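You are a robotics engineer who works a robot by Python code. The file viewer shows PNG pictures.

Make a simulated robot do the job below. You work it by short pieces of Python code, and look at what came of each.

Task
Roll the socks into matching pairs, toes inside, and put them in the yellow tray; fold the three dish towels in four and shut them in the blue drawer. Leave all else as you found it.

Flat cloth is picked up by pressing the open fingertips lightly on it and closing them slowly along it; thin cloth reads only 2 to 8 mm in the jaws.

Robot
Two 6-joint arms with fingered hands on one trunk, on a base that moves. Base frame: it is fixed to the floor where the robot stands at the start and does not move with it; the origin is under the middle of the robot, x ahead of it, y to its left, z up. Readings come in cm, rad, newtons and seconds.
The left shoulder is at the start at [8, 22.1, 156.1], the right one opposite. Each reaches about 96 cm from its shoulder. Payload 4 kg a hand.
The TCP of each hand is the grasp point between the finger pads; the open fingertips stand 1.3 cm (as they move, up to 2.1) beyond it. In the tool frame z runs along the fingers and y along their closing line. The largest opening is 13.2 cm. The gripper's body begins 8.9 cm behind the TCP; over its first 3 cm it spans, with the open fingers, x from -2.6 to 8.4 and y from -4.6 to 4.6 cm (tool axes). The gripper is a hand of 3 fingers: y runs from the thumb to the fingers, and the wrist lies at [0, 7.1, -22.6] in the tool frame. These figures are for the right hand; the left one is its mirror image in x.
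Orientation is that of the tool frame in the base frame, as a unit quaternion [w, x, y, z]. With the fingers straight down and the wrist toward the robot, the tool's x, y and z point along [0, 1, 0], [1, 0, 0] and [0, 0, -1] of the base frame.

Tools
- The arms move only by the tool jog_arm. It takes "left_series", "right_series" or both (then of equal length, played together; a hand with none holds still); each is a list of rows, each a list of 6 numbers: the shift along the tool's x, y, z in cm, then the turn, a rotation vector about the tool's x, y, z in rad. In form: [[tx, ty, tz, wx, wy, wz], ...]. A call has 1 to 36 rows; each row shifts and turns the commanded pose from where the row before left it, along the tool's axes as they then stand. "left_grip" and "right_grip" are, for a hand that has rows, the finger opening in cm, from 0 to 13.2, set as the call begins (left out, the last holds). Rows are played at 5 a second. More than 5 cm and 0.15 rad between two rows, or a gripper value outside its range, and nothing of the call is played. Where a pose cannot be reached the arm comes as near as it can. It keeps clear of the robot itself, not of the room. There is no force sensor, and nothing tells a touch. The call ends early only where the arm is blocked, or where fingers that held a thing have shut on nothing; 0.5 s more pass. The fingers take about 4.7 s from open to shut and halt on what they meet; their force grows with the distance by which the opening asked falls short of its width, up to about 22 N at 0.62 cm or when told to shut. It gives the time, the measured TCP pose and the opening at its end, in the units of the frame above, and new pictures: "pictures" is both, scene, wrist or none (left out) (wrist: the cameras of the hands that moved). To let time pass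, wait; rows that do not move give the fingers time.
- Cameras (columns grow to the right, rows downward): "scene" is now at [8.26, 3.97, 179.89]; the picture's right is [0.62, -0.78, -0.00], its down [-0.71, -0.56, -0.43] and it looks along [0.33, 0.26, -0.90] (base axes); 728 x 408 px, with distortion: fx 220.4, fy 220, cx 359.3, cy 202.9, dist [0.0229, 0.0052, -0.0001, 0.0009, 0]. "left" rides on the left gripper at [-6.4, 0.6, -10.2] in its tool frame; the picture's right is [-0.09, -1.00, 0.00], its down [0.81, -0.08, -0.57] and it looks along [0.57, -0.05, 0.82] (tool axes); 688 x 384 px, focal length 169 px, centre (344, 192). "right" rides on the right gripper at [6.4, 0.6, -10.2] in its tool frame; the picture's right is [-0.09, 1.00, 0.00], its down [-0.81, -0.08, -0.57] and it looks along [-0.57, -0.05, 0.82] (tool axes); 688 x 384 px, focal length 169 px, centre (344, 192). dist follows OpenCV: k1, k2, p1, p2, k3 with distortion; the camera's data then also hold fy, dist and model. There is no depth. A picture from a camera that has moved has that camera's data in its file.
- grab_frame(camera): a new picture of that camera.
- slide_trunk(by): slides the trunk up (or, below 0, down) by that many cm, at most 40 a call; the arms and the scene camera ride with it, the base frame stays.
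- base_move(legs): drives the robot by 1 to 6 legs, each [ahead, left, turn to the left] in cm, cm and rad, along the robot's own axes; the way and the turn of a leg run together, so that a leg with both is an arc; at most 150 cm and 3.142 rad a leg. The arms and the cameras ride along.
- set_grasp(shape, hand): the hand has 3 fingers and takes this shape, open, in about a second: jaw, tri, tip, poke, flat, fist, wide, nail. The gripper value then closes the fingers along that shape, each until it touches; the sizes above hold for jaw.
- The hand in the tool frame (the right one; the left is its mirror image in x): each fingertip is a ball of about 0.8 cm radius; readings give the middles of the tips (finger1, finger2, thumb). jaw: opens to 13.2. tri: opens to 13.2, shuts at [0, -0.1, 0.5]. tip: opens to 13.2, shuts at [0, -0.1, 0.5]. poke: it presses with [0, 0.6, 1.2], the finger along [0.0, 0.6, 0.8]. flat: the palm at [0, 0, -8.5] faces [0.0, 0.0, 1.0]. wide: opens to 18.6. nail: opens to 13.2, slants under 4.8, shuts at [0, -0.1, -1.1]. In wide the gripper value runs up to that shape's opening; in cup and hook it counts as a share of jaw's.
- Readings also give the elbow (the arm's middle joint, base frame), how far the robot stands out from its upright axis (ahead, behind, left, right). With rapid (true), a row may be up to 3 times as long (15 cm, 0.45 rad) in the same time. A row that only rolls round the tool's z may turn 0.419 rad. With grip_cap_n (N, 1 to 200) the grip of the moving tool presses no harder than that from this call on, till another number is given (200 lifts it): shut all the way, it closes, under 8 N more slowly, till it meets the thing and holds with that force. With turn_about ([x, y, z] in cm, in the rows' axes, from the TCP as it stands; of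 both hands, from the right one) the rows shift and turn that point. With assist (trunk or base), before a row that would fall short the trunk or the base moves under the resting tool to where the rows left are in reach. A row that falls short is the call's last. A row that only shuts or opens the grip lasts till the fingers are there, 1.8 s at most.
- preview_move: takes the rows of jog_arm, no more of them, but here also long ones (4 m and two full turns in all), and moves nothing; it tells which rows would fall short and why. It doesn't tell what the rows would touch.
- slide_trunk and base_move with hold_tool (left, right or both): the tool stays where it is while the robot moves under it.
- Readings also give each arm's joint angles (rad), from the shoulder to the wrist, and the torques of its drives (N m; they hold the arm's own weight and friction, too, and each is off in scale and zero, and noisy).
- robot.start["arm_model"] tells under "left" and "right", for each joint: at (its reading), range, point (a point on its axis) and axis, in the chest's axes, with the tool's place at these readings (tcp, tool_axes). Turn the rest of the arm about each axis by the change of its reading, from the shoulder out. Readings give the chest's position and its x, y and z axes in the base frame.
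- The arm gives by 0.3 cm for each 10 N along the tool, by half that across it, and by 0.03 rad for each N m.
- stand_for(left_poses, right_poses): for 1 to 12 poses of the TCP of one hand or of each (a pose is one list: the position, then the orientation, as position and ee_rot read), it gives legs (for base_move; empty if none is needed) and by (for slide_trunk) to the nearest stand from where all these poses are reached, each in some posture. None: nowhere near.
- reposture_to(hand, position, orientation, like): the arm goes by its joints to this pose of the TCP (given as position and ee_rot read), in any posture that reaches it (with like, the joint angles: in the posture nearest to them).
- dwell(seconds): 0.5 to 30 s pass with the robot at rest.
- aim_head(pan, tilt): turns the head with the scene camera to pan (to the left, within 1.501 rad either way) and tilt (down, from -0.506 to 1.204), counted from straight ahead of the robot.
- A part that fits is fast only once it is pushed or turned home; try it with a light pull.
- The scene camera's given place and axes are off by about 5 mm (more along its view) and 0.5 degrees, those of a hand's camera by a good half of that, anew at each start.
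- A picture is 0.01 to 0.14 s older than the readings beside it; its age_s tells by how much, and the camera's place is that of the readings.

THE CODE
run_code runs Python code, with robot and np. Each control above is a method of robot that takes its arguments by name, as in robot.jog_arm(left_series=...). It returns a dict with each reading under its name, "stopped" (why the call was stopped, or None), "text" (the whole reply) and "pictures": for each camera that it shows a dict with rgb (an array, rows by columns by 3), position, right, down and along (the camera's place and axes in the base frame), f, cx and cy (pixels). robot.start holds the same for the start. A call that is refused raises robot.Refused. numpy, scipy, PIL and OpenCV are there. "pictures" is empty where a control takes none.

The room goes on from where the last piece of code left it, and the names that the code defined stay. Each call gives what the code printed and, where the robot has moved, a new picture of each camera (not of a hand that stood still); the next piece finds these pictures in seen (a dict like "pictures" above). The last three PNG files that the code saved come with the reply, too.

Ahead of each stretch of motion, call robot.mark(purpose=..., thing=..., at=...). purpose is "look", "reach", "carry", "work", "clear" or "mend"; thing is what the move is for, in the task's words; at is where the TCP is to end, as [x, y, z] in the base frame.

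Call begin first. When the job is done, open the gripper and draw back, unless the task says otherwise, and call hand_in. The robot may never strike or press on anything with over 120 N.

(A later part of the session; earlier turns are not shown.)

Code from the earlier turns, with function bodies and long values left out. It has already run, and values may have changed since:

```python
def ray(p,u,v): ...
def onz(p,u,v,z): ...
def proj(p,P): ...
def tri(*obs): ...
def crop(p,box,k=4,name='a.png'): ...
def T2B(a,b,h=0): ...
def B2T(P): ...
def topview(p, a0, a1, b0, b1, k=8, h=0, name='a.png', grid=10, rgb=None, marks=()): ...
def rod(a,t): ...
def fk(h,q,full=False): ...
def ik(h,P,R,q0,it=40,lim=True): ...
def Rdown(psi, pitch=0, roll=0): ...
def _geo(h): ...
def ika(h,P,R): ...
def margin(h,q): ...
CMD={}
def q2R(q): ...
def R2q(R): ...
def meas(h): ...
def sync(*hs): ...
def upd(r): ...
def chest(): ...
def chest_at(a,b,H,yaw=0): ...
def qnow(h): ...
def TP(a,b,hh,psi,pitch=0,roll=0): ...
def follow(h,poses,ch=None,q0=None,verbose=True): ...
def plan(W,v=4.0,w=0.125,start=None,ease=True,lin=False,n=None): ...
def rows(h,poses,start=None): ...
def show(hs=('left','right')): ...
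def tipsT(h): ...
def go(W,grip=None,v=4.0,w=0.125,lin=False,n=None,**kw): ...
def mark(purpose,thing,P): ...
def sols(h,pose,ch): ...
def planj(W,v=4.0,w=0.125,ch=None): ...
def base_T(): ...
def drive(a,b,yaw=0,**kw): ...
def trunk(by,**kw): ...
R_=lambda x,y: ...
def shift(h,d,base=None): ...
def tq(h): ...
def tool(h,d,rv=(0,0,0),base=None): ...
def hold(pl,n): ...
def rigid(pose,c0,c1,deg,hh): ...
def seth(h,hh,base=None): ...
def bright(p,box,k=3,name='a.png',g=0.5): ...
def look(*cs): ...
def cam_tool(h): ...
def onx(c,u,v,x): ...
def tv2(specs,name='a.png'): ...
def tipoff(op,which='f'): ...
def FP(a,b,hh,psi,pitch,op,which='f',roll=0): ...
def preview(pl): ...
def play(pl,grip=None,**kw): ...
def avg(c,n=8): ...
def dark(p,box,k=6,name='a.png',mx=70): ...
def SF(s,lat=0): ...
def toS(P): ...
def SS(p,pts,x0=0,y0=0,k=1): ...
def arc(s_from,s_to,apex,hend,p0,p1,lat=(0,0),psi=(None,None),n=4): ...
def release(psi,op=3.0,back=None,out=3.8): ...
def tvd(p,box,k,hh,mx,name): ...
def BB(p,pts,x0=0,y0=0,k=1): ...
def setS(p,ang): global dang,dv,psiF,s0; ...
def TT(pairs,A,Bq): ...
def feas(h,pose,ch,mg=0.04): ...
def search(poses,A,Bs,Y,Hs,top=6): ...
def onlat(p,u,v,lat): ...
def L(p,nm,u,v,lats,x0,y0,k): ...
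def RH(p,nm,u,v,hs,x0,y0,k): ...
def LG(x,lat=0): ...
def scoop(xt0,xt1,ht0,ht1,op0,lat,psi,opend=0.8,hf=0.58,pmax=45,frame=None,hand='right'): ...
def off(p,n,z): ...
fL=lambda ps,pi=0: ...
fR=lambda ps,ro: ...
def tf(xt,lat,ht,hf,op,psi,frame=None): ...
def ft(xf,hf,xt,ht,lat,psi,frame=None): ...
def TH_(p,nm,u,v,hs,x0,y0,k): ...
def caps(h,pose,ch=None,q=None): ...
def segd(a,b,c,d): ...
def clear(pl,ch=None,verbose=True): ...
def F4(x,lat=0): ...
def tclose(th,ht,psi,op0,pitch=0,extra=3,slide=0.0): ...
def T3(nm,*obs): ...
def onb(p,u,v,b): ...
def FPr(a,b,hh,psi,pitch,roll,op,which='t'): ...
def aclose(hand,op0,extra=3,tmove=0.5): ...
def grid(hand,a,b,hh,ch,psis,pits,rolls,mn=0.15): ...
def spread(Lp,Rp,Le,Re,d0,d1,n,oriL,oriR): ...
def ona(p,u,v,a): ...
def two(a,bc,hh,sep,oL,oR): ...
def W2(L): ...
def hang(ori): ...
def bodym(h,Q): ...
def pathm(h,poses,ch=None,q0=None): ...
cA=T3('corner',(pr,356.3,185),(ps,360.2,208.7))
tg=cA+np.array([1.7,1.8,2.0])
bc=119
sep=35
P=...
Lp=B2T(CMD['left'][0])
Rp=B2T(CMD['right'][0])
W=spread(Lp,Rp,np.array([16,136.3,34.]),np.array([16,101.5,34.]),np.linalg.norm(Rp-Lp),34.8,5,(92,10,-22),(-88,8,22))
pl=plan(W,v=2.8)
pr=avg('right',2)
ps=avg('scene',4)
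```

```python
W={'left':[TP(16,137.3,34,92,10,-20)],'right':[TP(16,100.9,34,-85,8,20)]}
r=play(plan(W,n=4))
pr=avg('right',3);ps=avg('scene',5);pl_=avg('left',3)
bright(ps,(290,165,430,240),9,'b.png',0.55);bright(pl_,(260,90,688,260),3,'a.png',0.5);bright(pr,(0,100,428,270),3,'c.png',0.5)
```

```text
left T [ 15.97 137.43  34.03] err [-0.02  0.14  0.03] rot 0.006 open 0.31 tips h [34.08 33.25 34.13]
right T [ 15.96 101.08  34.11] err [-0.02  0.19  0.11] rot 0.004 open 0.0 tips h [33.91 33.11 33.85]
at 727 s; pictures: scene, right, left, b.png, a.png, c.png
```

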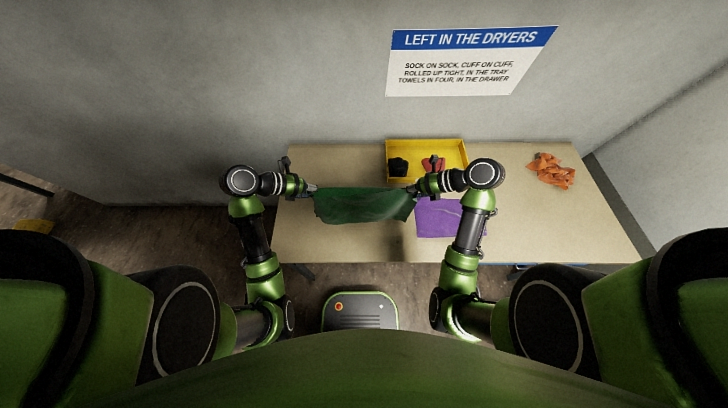

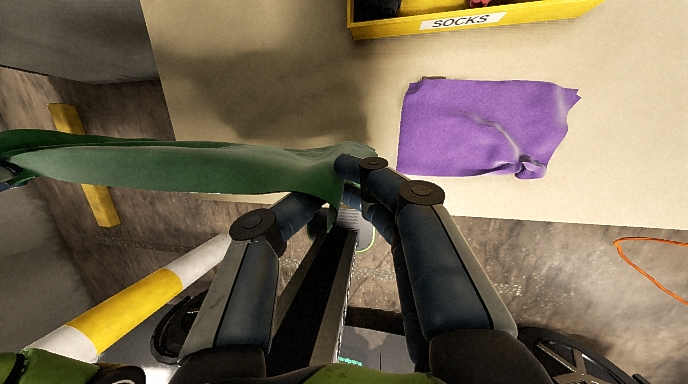

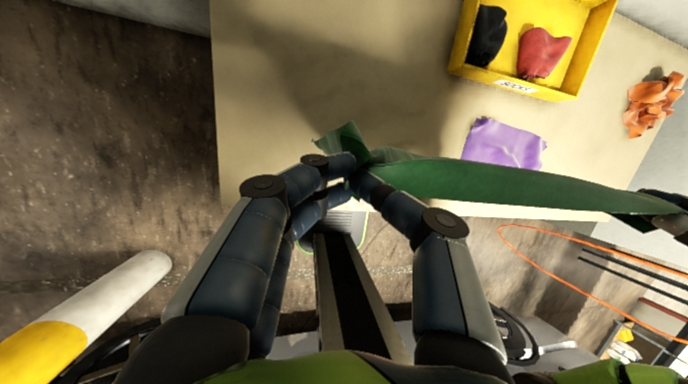

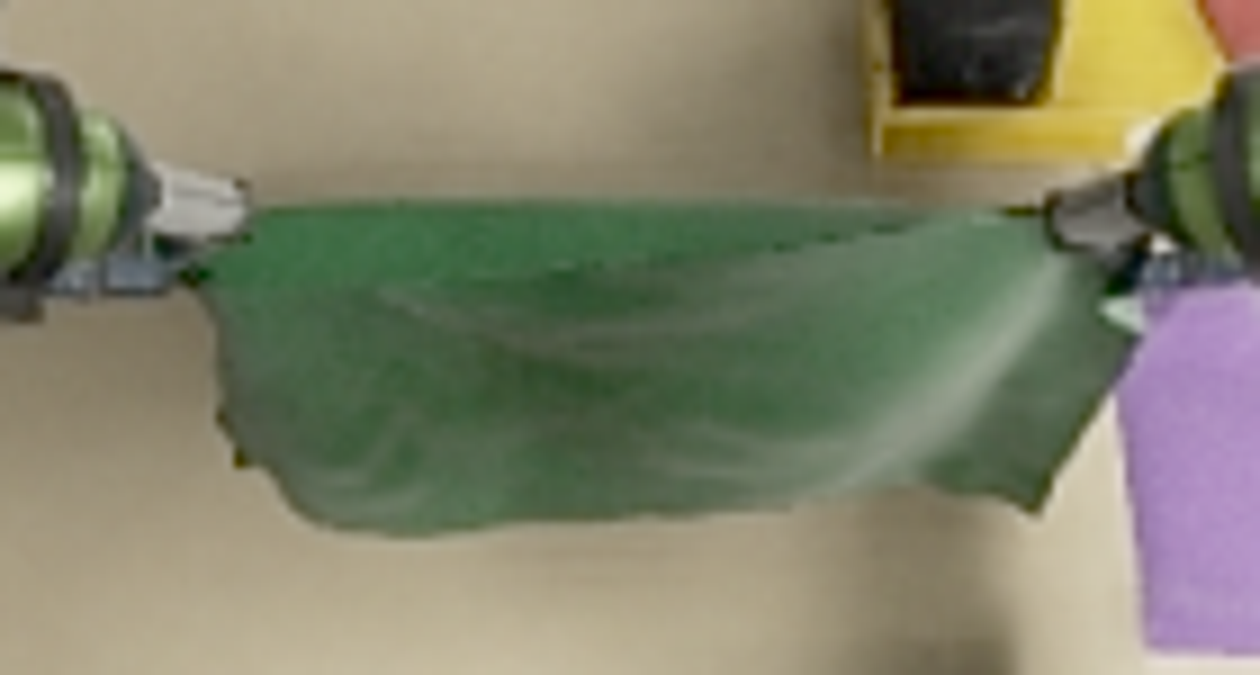

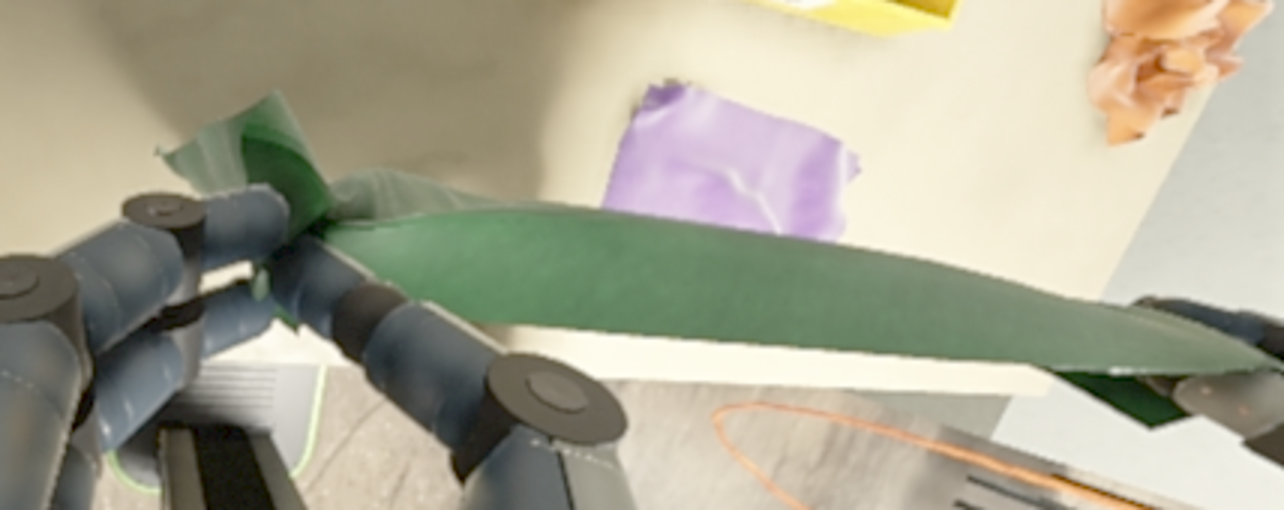

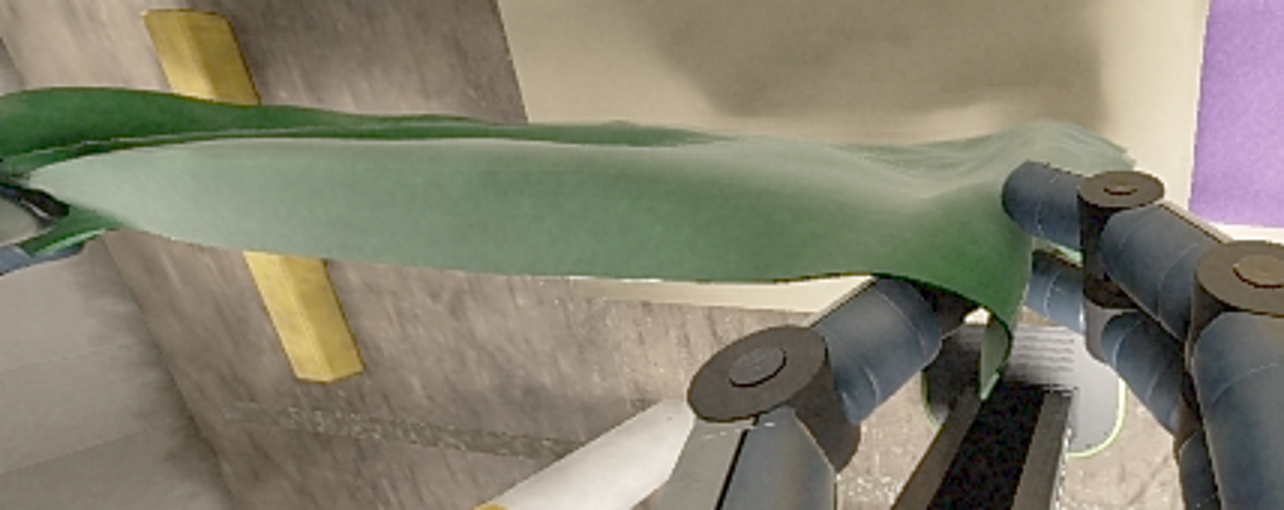

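```python
import inspect
ps=avg('scene',4);pl_=avg('left',4);pr_=avg('right',4)
bright(ps,(0,0,728,408),2,'a.png',0.7);bright(pl_,(0,0,688,384),2,'b.png',0.6);bright(pr_,(0,0,688,384),2,'c.png',0.6)
show()
import linecache
# last cells
ks=sorted([k for k in linecache.cache if k.startswith('code')],key=lambda s:int(s[4:]) if s[4:].isdigit() else 0)
print(ks[-3:])
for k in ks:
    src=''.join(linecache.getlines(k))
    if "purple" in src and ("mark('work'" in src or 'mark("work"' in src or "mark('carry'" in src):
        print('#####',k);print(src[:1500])
```

```text
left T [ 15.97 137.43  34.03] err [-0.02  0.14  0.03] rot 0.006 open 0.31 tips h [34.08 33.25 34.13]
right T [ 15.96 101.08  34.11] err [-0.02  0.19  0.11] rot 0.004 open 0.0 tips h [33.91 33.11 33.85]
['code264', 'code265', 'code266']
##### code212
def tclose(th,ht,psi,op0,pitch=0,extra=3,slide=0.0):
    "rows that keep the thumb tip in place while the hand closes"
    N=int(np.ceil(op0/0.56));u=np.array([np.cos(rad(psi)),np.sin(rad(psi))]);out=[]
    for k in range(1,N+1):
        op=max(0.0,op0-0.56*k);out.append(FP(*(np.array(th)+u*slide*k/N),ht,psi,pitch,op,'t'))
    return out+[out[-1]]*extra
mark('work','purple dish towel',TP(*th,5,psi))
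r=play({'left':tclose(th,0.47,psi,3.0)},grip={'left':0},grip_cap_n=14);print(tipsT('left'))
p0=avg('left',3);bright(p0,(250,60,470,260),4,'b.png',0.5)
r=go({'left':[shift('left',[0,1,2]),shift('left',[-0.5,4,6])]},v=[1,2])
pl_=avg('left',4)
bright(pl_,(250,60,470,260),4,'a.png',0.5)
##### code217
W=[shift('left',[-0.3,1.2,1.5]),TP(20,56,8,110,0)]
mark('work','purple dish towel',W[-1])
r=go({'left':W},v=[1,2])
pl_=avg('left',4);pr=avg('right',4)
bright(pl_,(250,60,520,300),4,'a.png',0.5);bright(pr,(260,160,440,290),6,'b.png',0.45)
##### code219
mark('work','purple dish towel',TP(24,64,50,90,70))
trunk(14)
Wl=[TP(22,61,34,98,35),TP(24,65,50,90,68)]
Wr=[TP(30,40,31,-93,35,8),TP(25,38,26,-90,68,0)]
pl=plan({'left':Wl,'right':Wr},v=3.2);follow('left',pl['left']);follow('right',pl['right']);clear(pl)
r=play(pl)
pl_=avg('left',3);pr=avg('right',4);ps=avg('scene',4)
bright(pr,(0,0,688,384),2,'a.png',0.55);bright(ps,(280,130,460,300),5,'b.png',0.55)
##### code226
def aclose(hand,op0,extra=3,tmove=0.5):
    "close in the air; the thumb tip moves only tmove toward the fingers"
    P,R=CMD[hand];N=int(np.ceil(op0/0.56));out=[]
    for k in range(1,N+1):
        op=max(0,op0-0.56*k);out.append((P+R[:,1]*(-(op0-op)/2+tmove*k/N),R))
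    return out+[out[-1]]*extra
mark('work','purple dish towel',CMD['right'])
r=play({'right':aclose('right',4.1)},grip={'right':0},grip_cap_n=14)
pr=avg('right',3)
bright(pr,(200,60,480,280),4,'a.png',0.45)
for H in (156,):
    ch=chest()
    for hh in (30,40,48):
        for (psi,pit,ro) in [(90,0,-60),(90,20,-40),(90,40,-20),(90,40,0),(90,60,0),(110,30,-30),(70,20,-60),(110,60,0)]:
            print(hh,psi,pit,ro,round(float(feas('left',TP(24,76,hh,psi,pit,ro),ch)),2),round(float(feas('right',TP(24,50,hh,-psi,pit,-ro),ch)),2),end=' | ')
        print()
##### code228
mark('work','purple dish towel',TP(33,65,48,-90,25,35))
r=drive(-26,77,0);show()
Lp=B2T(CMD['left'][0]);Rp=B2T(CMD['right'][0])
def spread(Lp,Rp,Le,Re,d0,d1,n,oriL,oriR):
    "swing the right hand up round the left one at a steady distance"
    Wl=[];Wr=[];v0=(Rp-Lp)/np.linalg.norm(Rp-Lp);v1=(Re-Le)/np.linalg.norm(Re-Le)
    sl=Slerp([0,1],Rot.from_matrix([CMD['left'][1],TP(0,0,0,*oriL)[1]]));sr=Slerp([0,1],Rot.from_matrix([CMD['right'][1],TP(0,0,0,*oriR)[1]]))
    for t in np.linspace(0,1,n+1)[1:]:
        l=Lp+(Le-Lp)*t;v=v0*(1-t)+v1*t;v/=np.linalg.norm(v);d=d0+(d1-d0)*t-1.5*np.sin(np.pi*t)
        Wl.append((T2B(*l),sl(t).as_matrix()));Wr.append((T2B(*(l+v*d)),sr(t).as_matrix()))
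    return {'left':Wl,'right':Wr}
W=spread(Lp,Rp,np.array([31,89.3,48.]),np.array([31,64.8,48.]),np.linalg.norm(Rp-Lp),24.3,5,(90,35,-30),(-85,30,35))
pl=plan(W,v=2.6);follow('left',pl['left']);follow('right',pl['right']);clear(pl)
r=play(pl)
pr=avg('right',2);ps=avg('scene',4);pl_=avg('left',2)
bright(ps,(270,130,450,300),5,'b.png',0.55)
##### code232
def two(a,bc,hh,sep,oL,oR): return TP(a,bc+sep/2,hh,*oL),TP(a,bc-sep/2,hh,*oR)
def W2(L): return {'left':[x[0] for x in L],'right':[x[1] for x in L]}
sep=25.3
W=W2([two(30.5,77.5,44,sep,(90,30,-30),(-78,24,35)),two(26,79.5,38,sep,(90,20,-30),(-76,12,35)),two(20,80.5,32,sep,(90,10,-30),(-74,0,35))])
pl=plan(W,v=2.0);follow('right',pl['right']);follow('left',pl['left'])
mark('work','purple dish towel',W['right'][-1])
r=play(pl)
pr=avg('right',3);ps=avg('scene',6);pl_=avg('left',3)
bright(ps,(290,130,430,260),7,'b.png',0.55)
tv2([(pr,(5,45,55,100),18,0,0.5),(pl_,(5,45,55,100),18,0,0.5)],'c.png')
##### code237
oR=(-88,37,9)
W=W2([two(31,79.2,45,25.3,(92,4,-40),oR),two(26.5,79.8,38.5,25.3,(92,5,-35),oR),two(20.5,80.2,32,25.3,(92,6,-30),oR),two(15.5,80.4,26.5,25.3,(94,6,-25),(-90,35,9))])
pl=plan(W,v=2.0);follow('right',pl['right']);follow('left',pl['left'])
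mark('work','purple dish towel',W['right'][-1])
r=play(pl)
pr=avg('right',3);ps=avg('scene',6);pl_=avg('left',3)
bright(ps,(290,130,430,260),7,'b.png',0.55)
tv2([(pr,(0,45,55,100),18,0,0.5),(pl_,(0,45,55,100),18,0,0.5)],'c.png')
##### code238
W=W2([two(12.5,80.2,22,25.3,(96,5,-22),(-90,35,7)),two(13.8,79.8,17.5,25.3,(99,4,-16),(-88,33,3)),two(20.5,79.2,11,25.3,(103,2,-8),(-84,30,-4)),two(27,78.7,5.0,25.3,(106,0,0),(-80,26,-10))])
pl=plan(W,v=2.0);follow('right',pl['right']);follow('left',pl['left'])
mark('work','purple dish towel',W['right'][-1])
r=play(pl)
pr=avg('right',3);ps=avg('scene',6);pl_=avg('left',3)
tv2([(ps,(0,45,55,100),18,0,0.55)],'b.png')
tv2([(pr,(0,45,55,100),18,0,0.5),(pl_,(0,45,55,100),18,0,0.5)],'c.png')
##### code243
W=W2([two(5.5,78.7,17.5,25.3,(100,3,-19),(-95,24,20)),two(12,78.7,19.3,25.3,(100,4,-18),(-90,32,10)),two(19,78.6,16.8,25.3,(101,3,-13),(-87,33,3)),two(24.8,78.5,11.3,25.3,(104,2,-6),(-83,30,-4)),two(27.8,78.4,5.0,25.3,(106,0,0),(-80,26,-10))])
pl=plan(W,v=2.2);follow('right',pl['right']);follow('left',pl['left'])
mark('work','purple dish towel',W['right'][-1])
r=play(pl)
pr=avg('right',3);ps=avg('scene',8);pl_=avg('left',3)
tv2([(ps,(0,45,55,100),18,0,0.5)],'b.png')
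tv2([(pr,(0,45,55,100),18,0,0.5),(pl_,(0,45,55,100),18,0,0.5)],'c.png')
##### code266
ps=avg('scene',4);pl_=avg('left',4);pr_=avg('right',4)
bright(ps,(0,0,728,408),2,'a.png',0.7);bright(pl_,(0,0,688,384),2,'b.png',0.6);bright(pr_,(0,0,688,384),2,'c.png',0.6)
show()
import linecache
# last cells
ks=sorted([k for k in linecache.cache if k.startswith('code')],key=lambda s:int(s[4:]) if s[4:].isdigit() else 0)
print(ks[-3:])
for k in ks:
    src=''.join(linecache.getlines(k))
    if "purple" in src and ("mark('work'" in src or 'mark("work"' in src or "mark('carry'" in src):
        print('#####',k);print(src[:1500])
at 727 s; pictures: a.png, b.png, c.png
```

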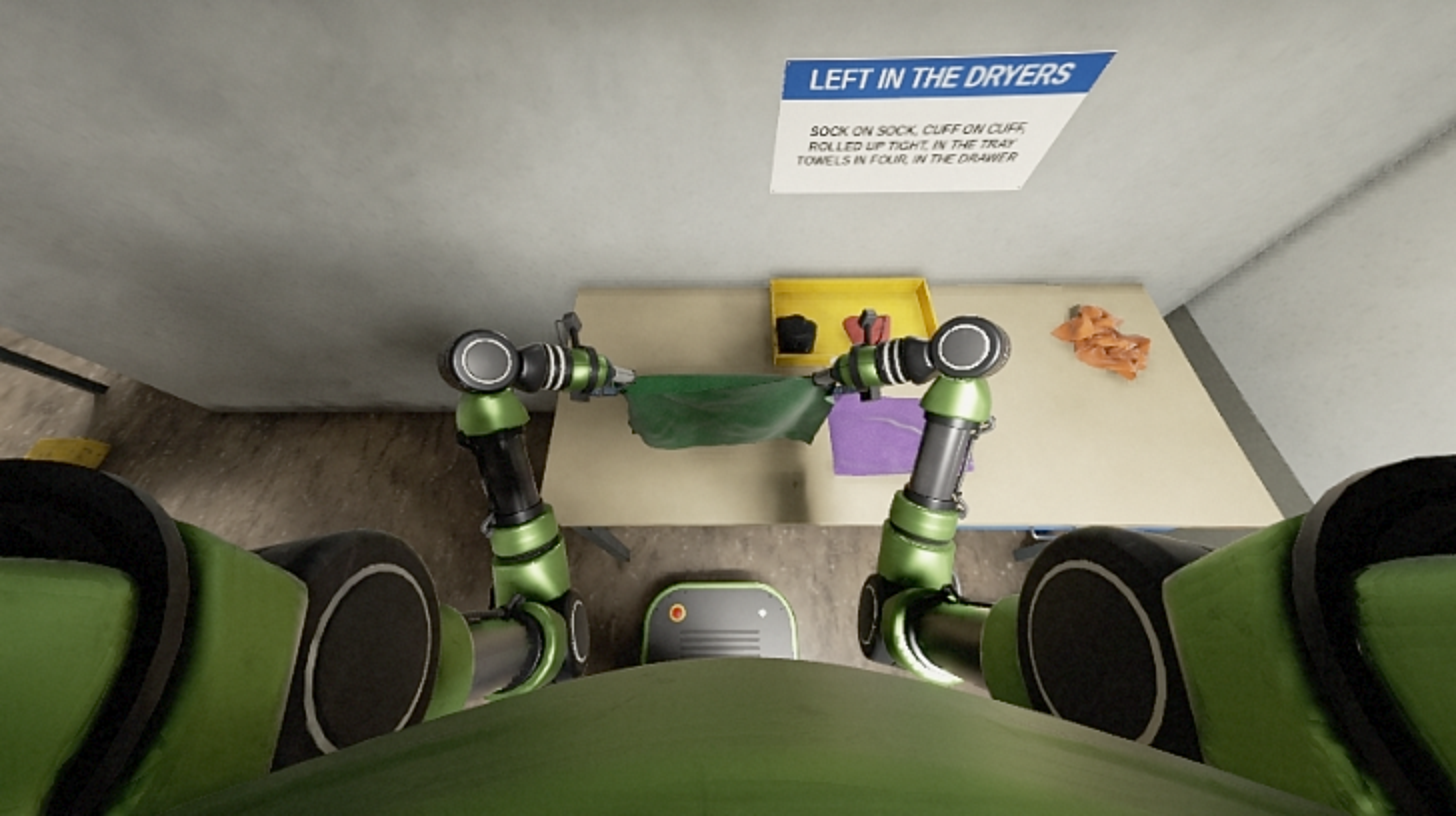

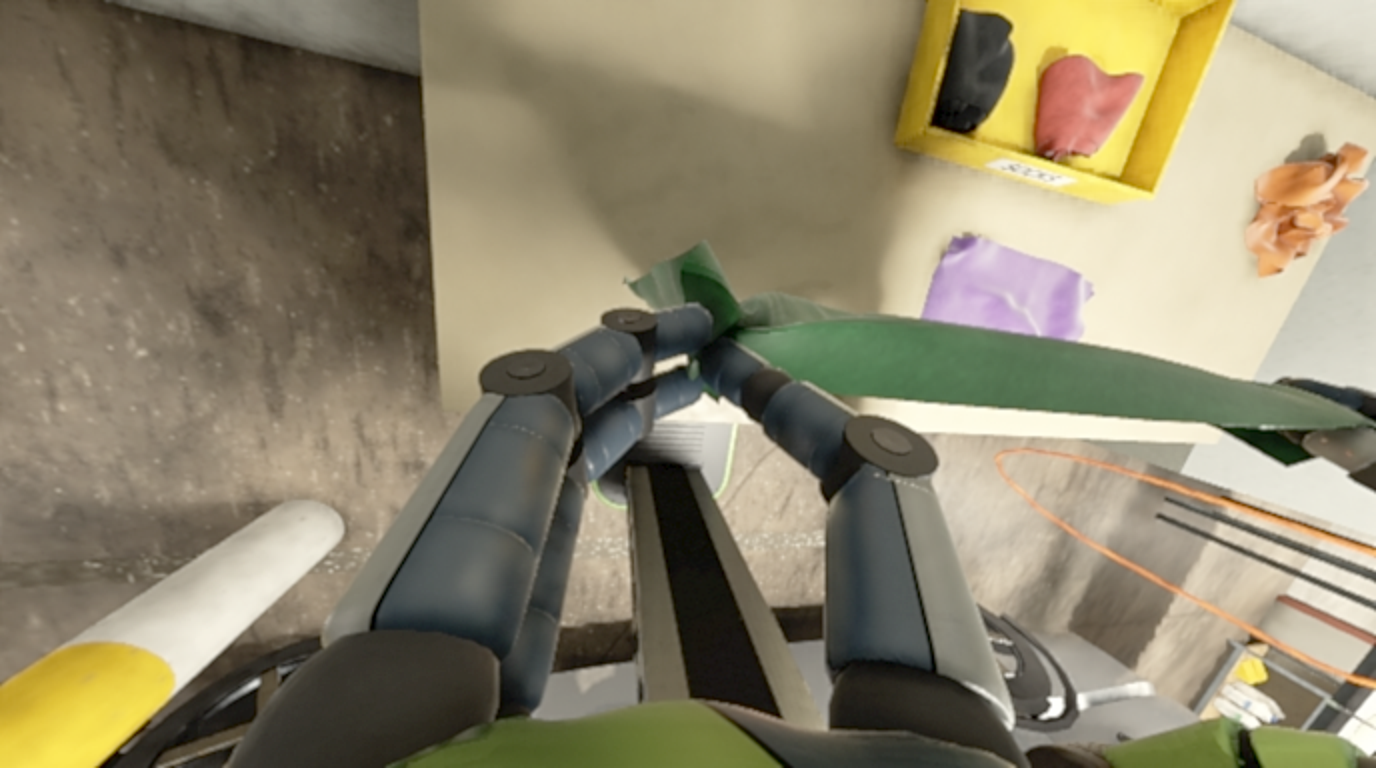

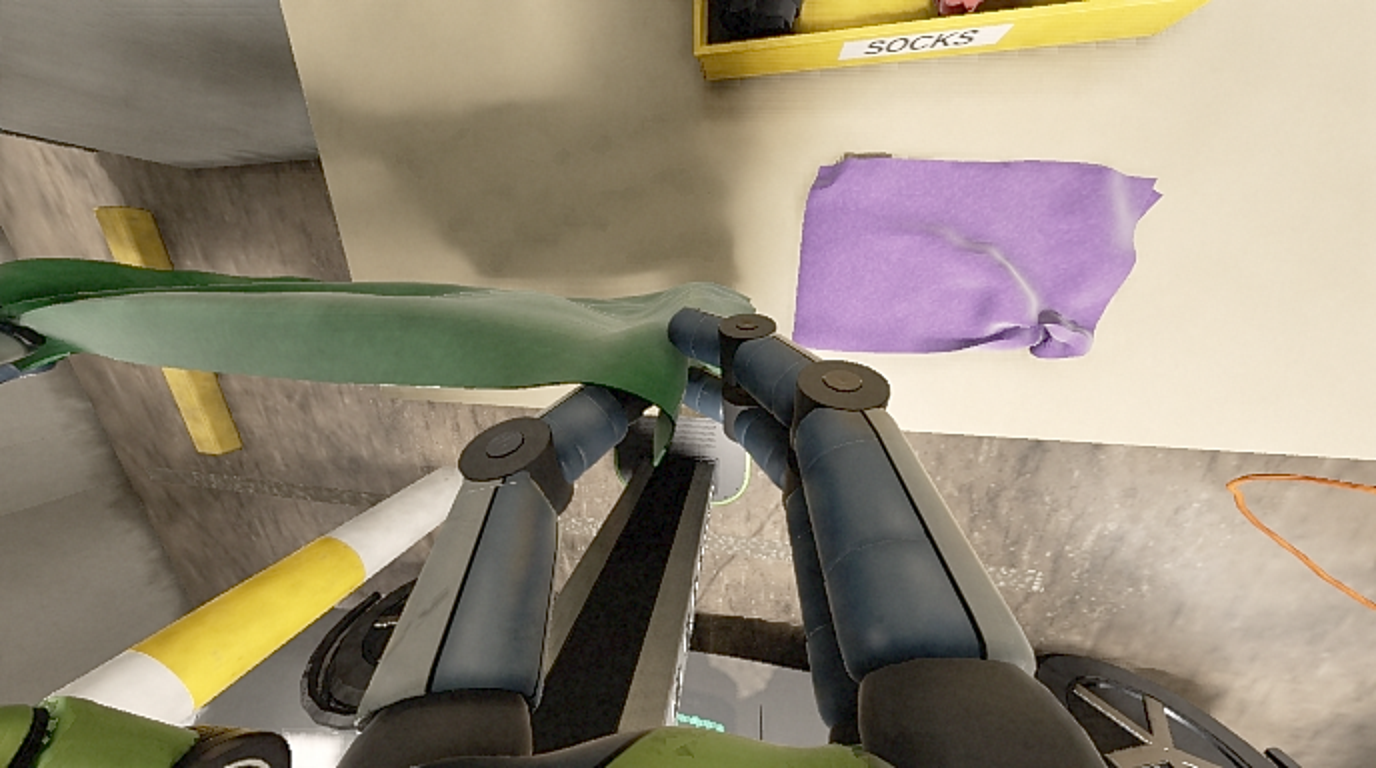

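```python
oL=(92,10,-20);oR=(-85,8,20);sep=36.4;bc=119.1
W=W2([two(16.5,bc+0.3,30,sep,oL,oR),two(20.5,bc+0.8,25,sep,(92,10,-15),(-85,8,15)),two(27,bc+1.2,19,sep,(92,10,-10),(-85,8,10))])
pl=plan(W,v=2.0);follow('right',pl['right']);follow('left',pl['left'])
mark('work','green dish towel',W['right'][-1])
r=play(pl)
pr=avg('right',3);ps=avg('scene',6);pl_=avg('left',3)
bright(ps,(290,160,440,270),7,'a.png',0.55)
tv2([(pr,(0,45,92,148),14,0,0.5),(pl_,(0,45,92,148),14,0,0.5)],'c.png')
tv2([(ps,(0,45,92,148),16,0,0.5)],'b.png')
```

```text
right n 11 margins [1.65 1.1  0.34 1.88 0.09 1.35] maxstep 0.10 end [ 0.12  0.24  1.5   0.86 -1.7   1.45] min|q6| 1.70
left n 11 margins [1.66 1.06 0.3  1.91 0.2  1.27] maxstep 0.09 end [ 0.17  0.21  1.53  0.89 -1.64  1.5 ] min|q6| 1.64
left T [ 26.95 138.65  19.04] err [-0.03  0.15  0.04] rot 0.003 open 0.31 tips h [18.87 18.44 19.13]
right T [ 26.96 102.29  19.14] err [-0.02  0.2   0.14] rot 0.007 open 0.0 tips h [18.71 18.31 18.84]
at 730 s; pictures: scene, right, left, a.png, c.png, b.png
```

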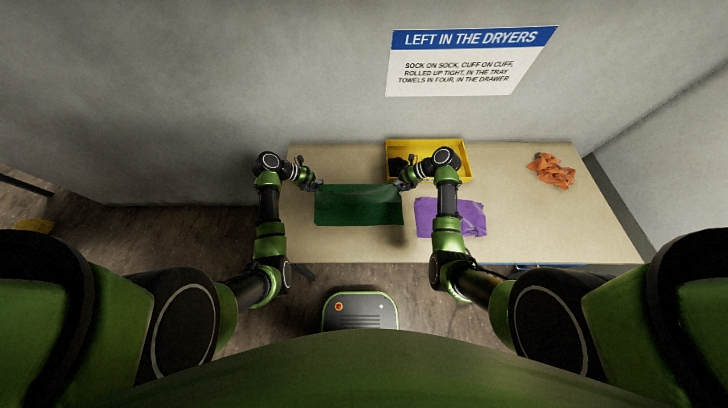

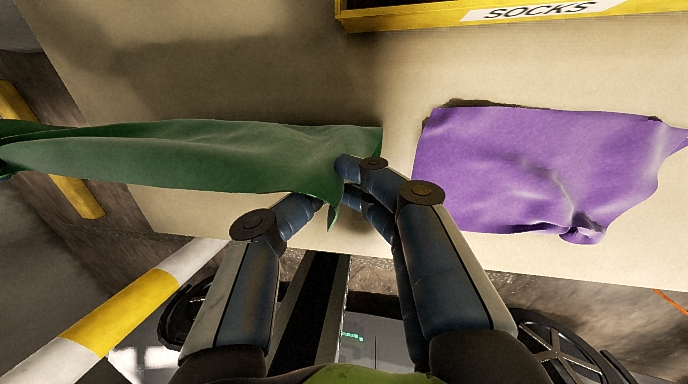

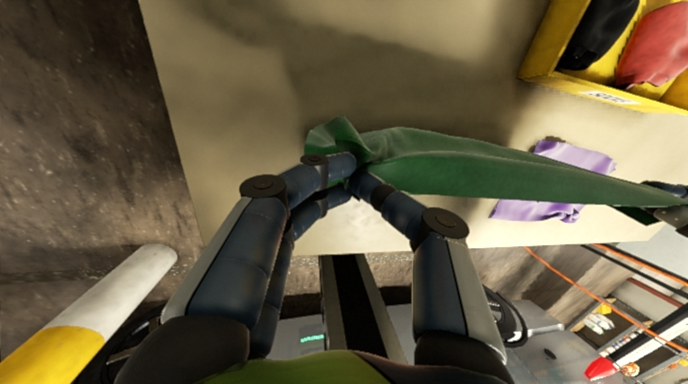

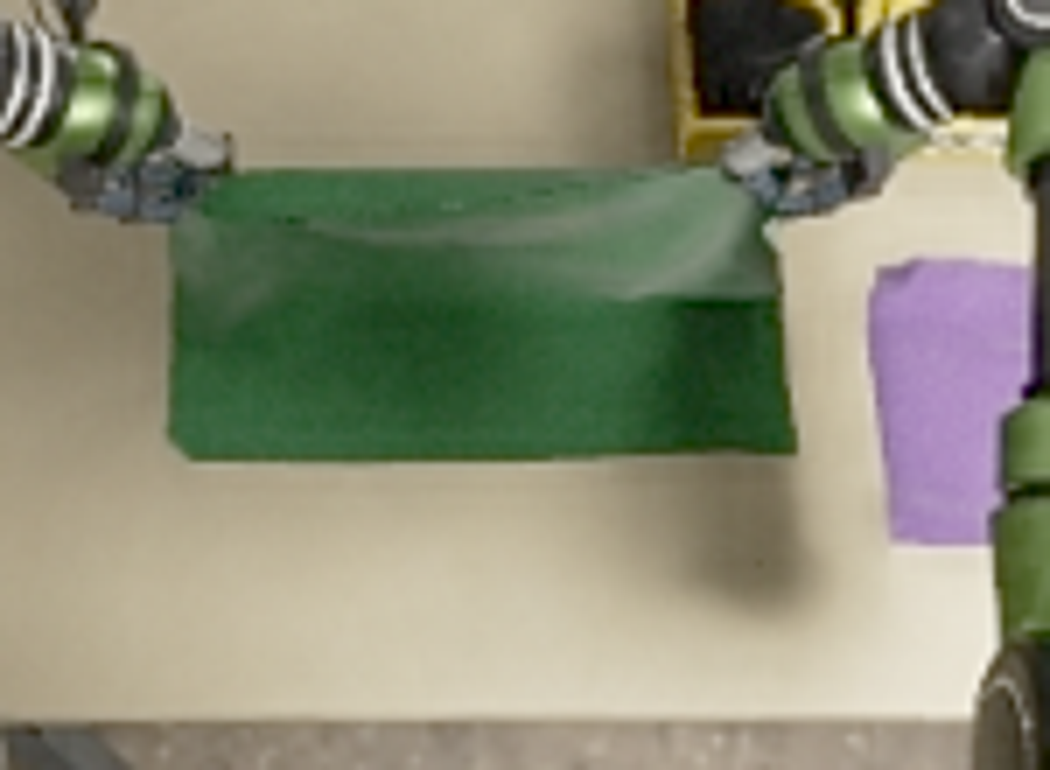

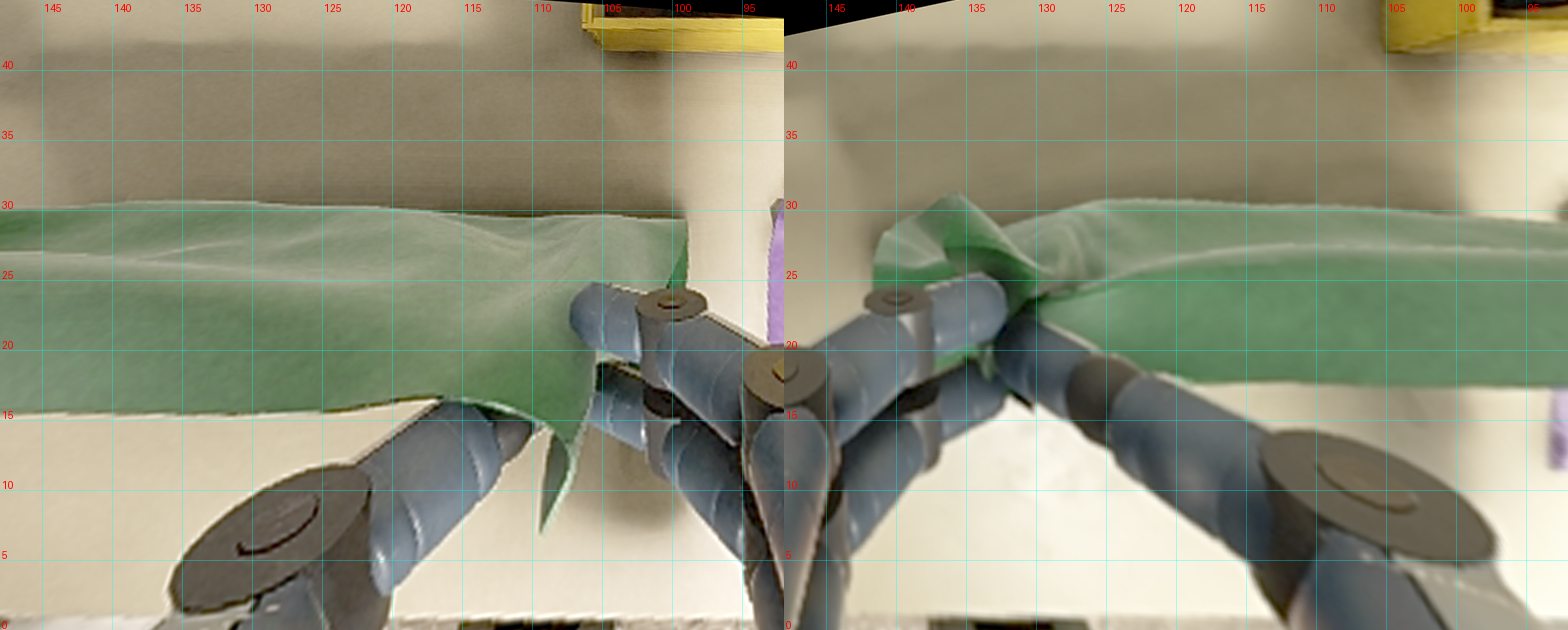

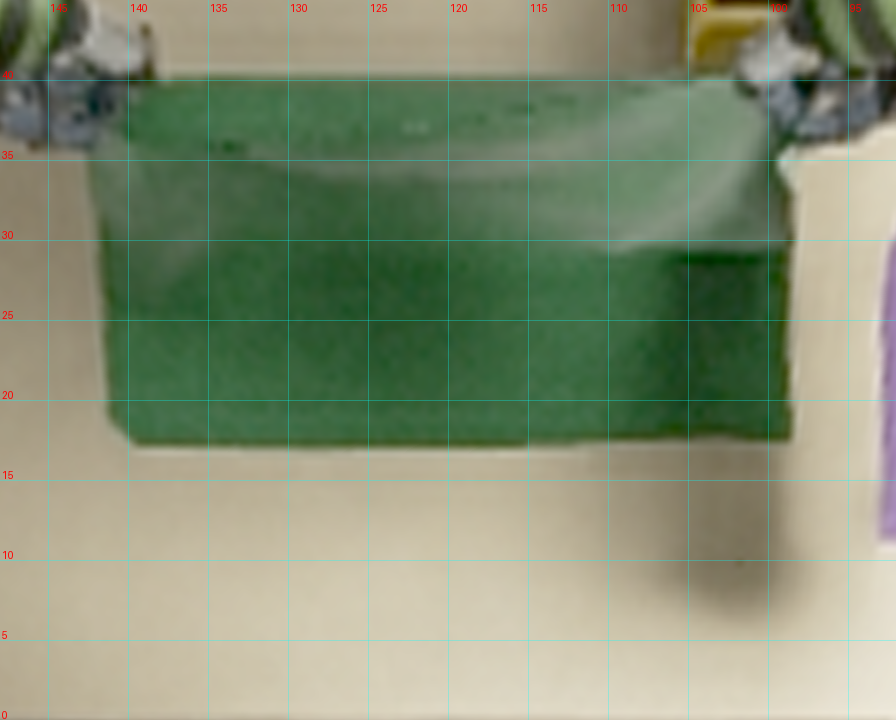

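```python
bc=120.1
W=W2([two(31.5,bc,16.2,sep,(92,10,-8),(-85,8,8)),two(35.5,bc,12.8,sep,(92,10,-8),(-85,8,8))])
pl=plan(W,v=2.0);follow('right',pl['right']);follow('left',pl['left'])
W_2=W2([two(31,bc,13.3,sep,(92,10,-12),(-85,8,12)),two(26.3,bc,11.2,sep,(92,10,-16),(-85,8,16))])
pl2=plan(W_2,v=2.0,start={h:pl[h][-1] for h in pl})
mark('work','green dish towel',W_2['right'][-1])
r=play({h:pl[h]+pl2[h] for h in pl})
pr=avg('right',3);ps=avg('scene',6);pl_=avg('left',3)
bright(ps,(290,160,440,270),7,'a.png',0.55)
tv2([(pr,(0,45,92,148),14,0,0.5),(pl_,(0,45,92,148),14,0,0.5)],'c.png')
tv2([(ps,(0,45,92,148),16,0,0.5)],'b.png')
```

```text
right n 7 margins [1.75 1.41 0.8  2.   0.31 1.57] maxstep 0.13 end [ 0.1   0.56  0.84  0.85 -1.49  1.22] min|q6| 1.49
left n 7 margins [1.7  1.38 0.87 1.97 0.37 1.51] maxstep 0.12 end [ 0.14  0.51  0.9   0.89 -1.44  1.29] min|q6| 1.44
left T [ 26.26 138.45  11.21] err [-0.02  0.16  0.01] rot 0.004 open 0.31 tips h [11.16 10.51 11.31]
right T [ 26.27 102.05  11.33] err [-0.01  0.15  0.13] rot 0.004 open 0.0 tips h [11.03 10.4  11.05]
at 734 s; pictures: scene, right, left, a.png, c.png, b.png
```

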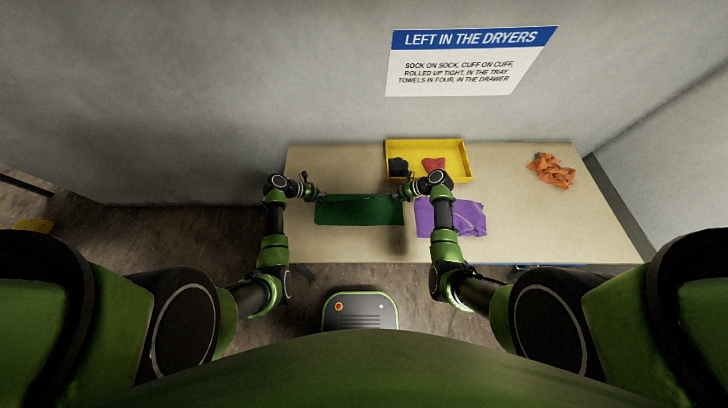

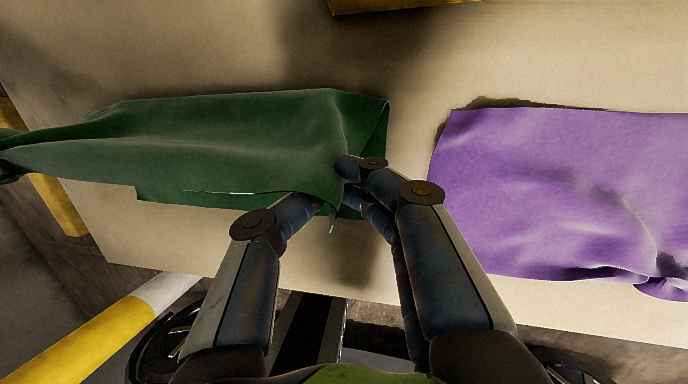

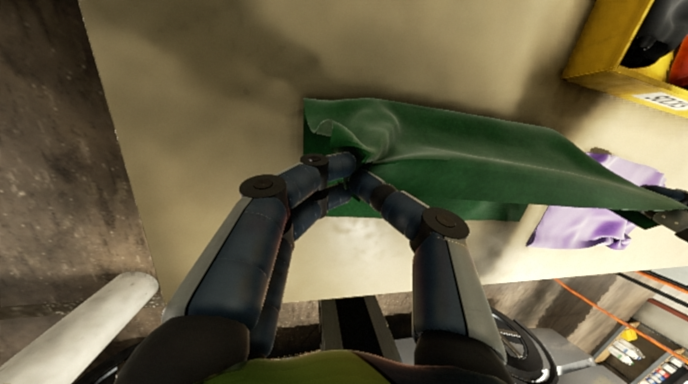

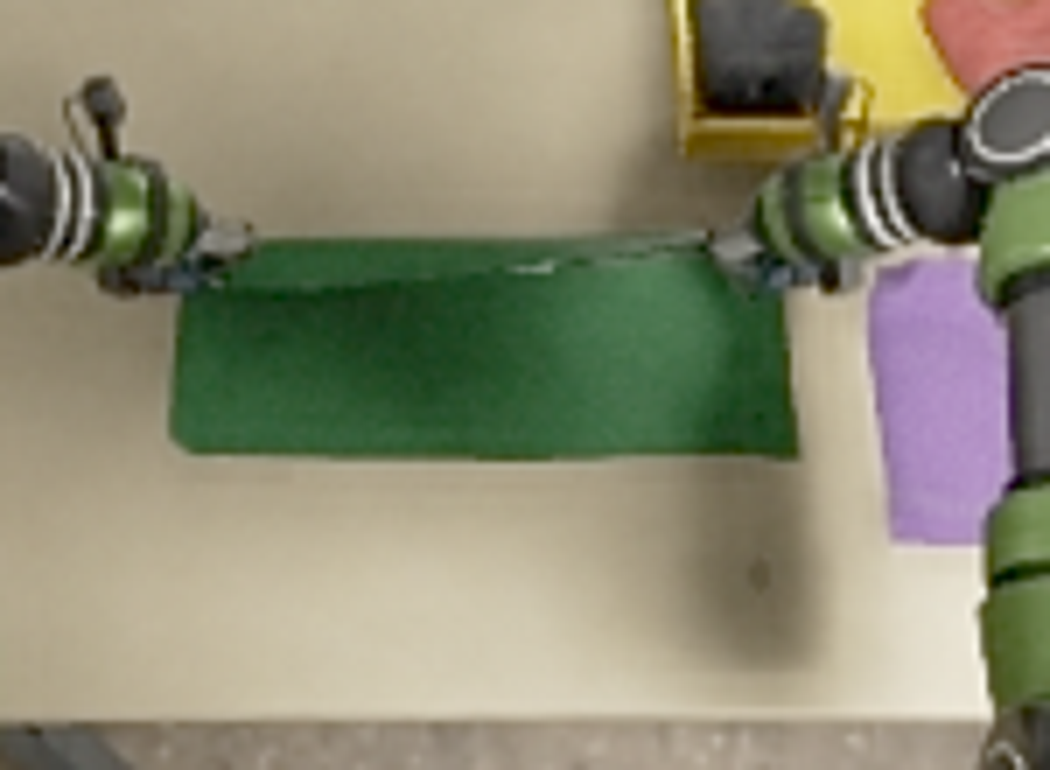

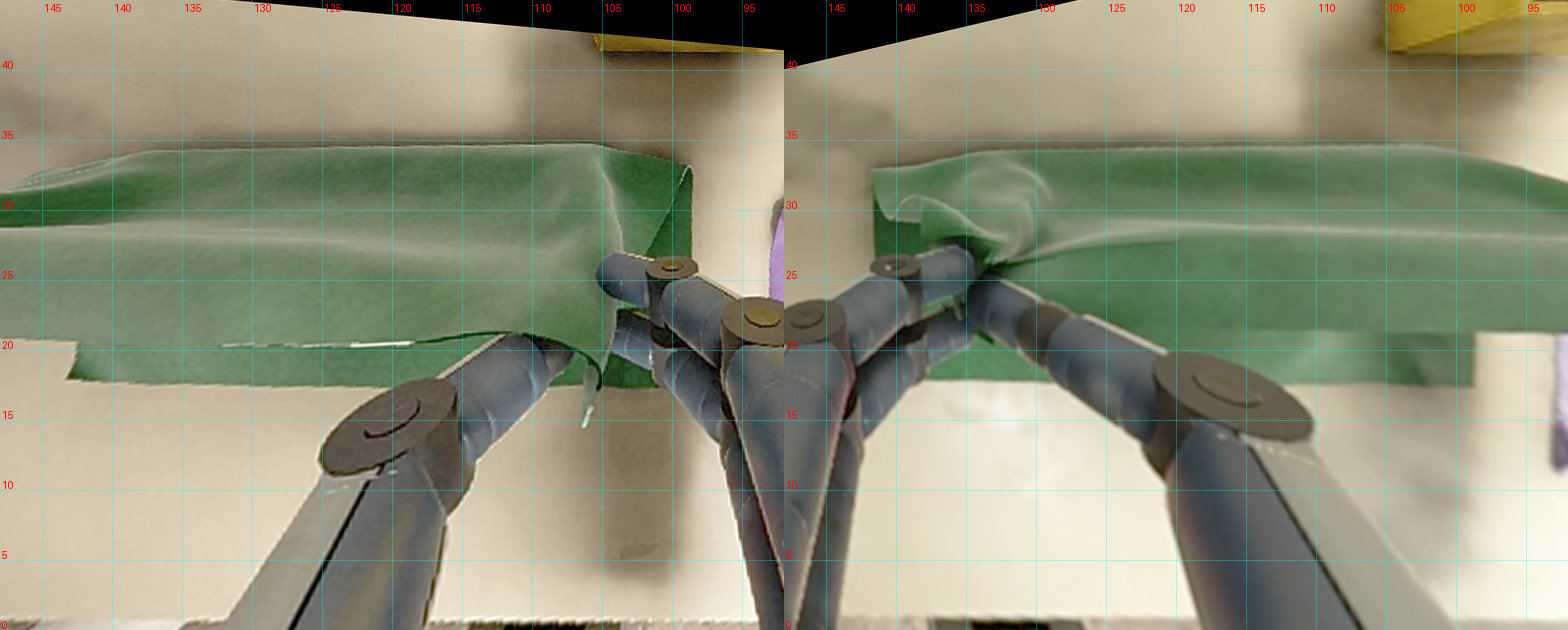

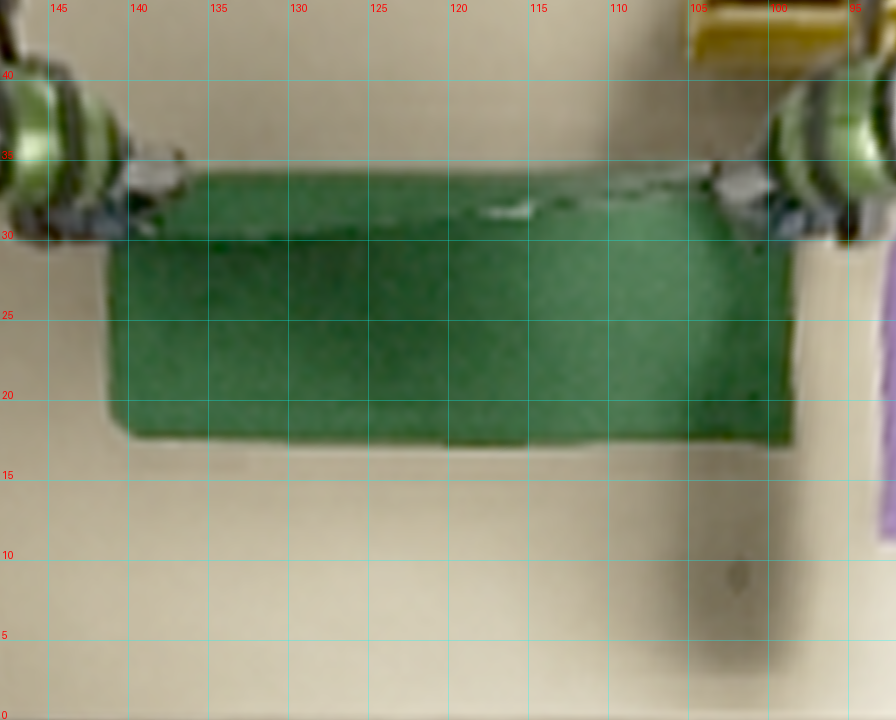

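```python
W=W2([two(22.6,bc,7.6,sep,(92,10,-18),(-85,8,20)),two(20.2,bc,2.8,sep,(92,10,-18),(-85,8,24))])
pl=plan(W,v=1.8);follow('right',pl['right']);follow('left',pl['left'])
mark('work','green dish towel',W['right'][-1])
r=play(pl)
pr=avg('right',3);ps=avg('scene',6);pl_=avg('left',3)
bright(pr,(150,60,500,280),3,'a.png',0.5)
tv2([(pr,(5,40,92,125),20,0,0.5),(pl_,(5,40,115,148),20,0,0.5)],'c.png')
tv2([(ps,(0,45,92,148),16,0,0.5)],'b.png')
```

```text
right n 7 margins [1.69 1.14 1.18 1.89 0.52 1.82] maxstep 0.07 end [ 0.17 -0.01  1.28  0.97 -1.28  0.87] min|q6| 1.28
left n 7 margins [1.66 1.16 1.16 1.9  0.59 1.76] maxstep 0.05 end [ 0.2   0.01  1.27  0.97 -1.29  1.02] min|q6| 1.29
left T [ 20.14 138.41   2.82] err [-0.05  0.12  0.02] rot 0.006 open 0.31 tips h [2.82 2.08 2.92]
right T [ 20.1  101.98   2.89] err [-0.09  0.09  0.09] rot 0.008 open 0.0 tips h [2.79 1.83 2.64]
at 736 s; pictures: scene, right, left, a.png, c.png, b.png
```

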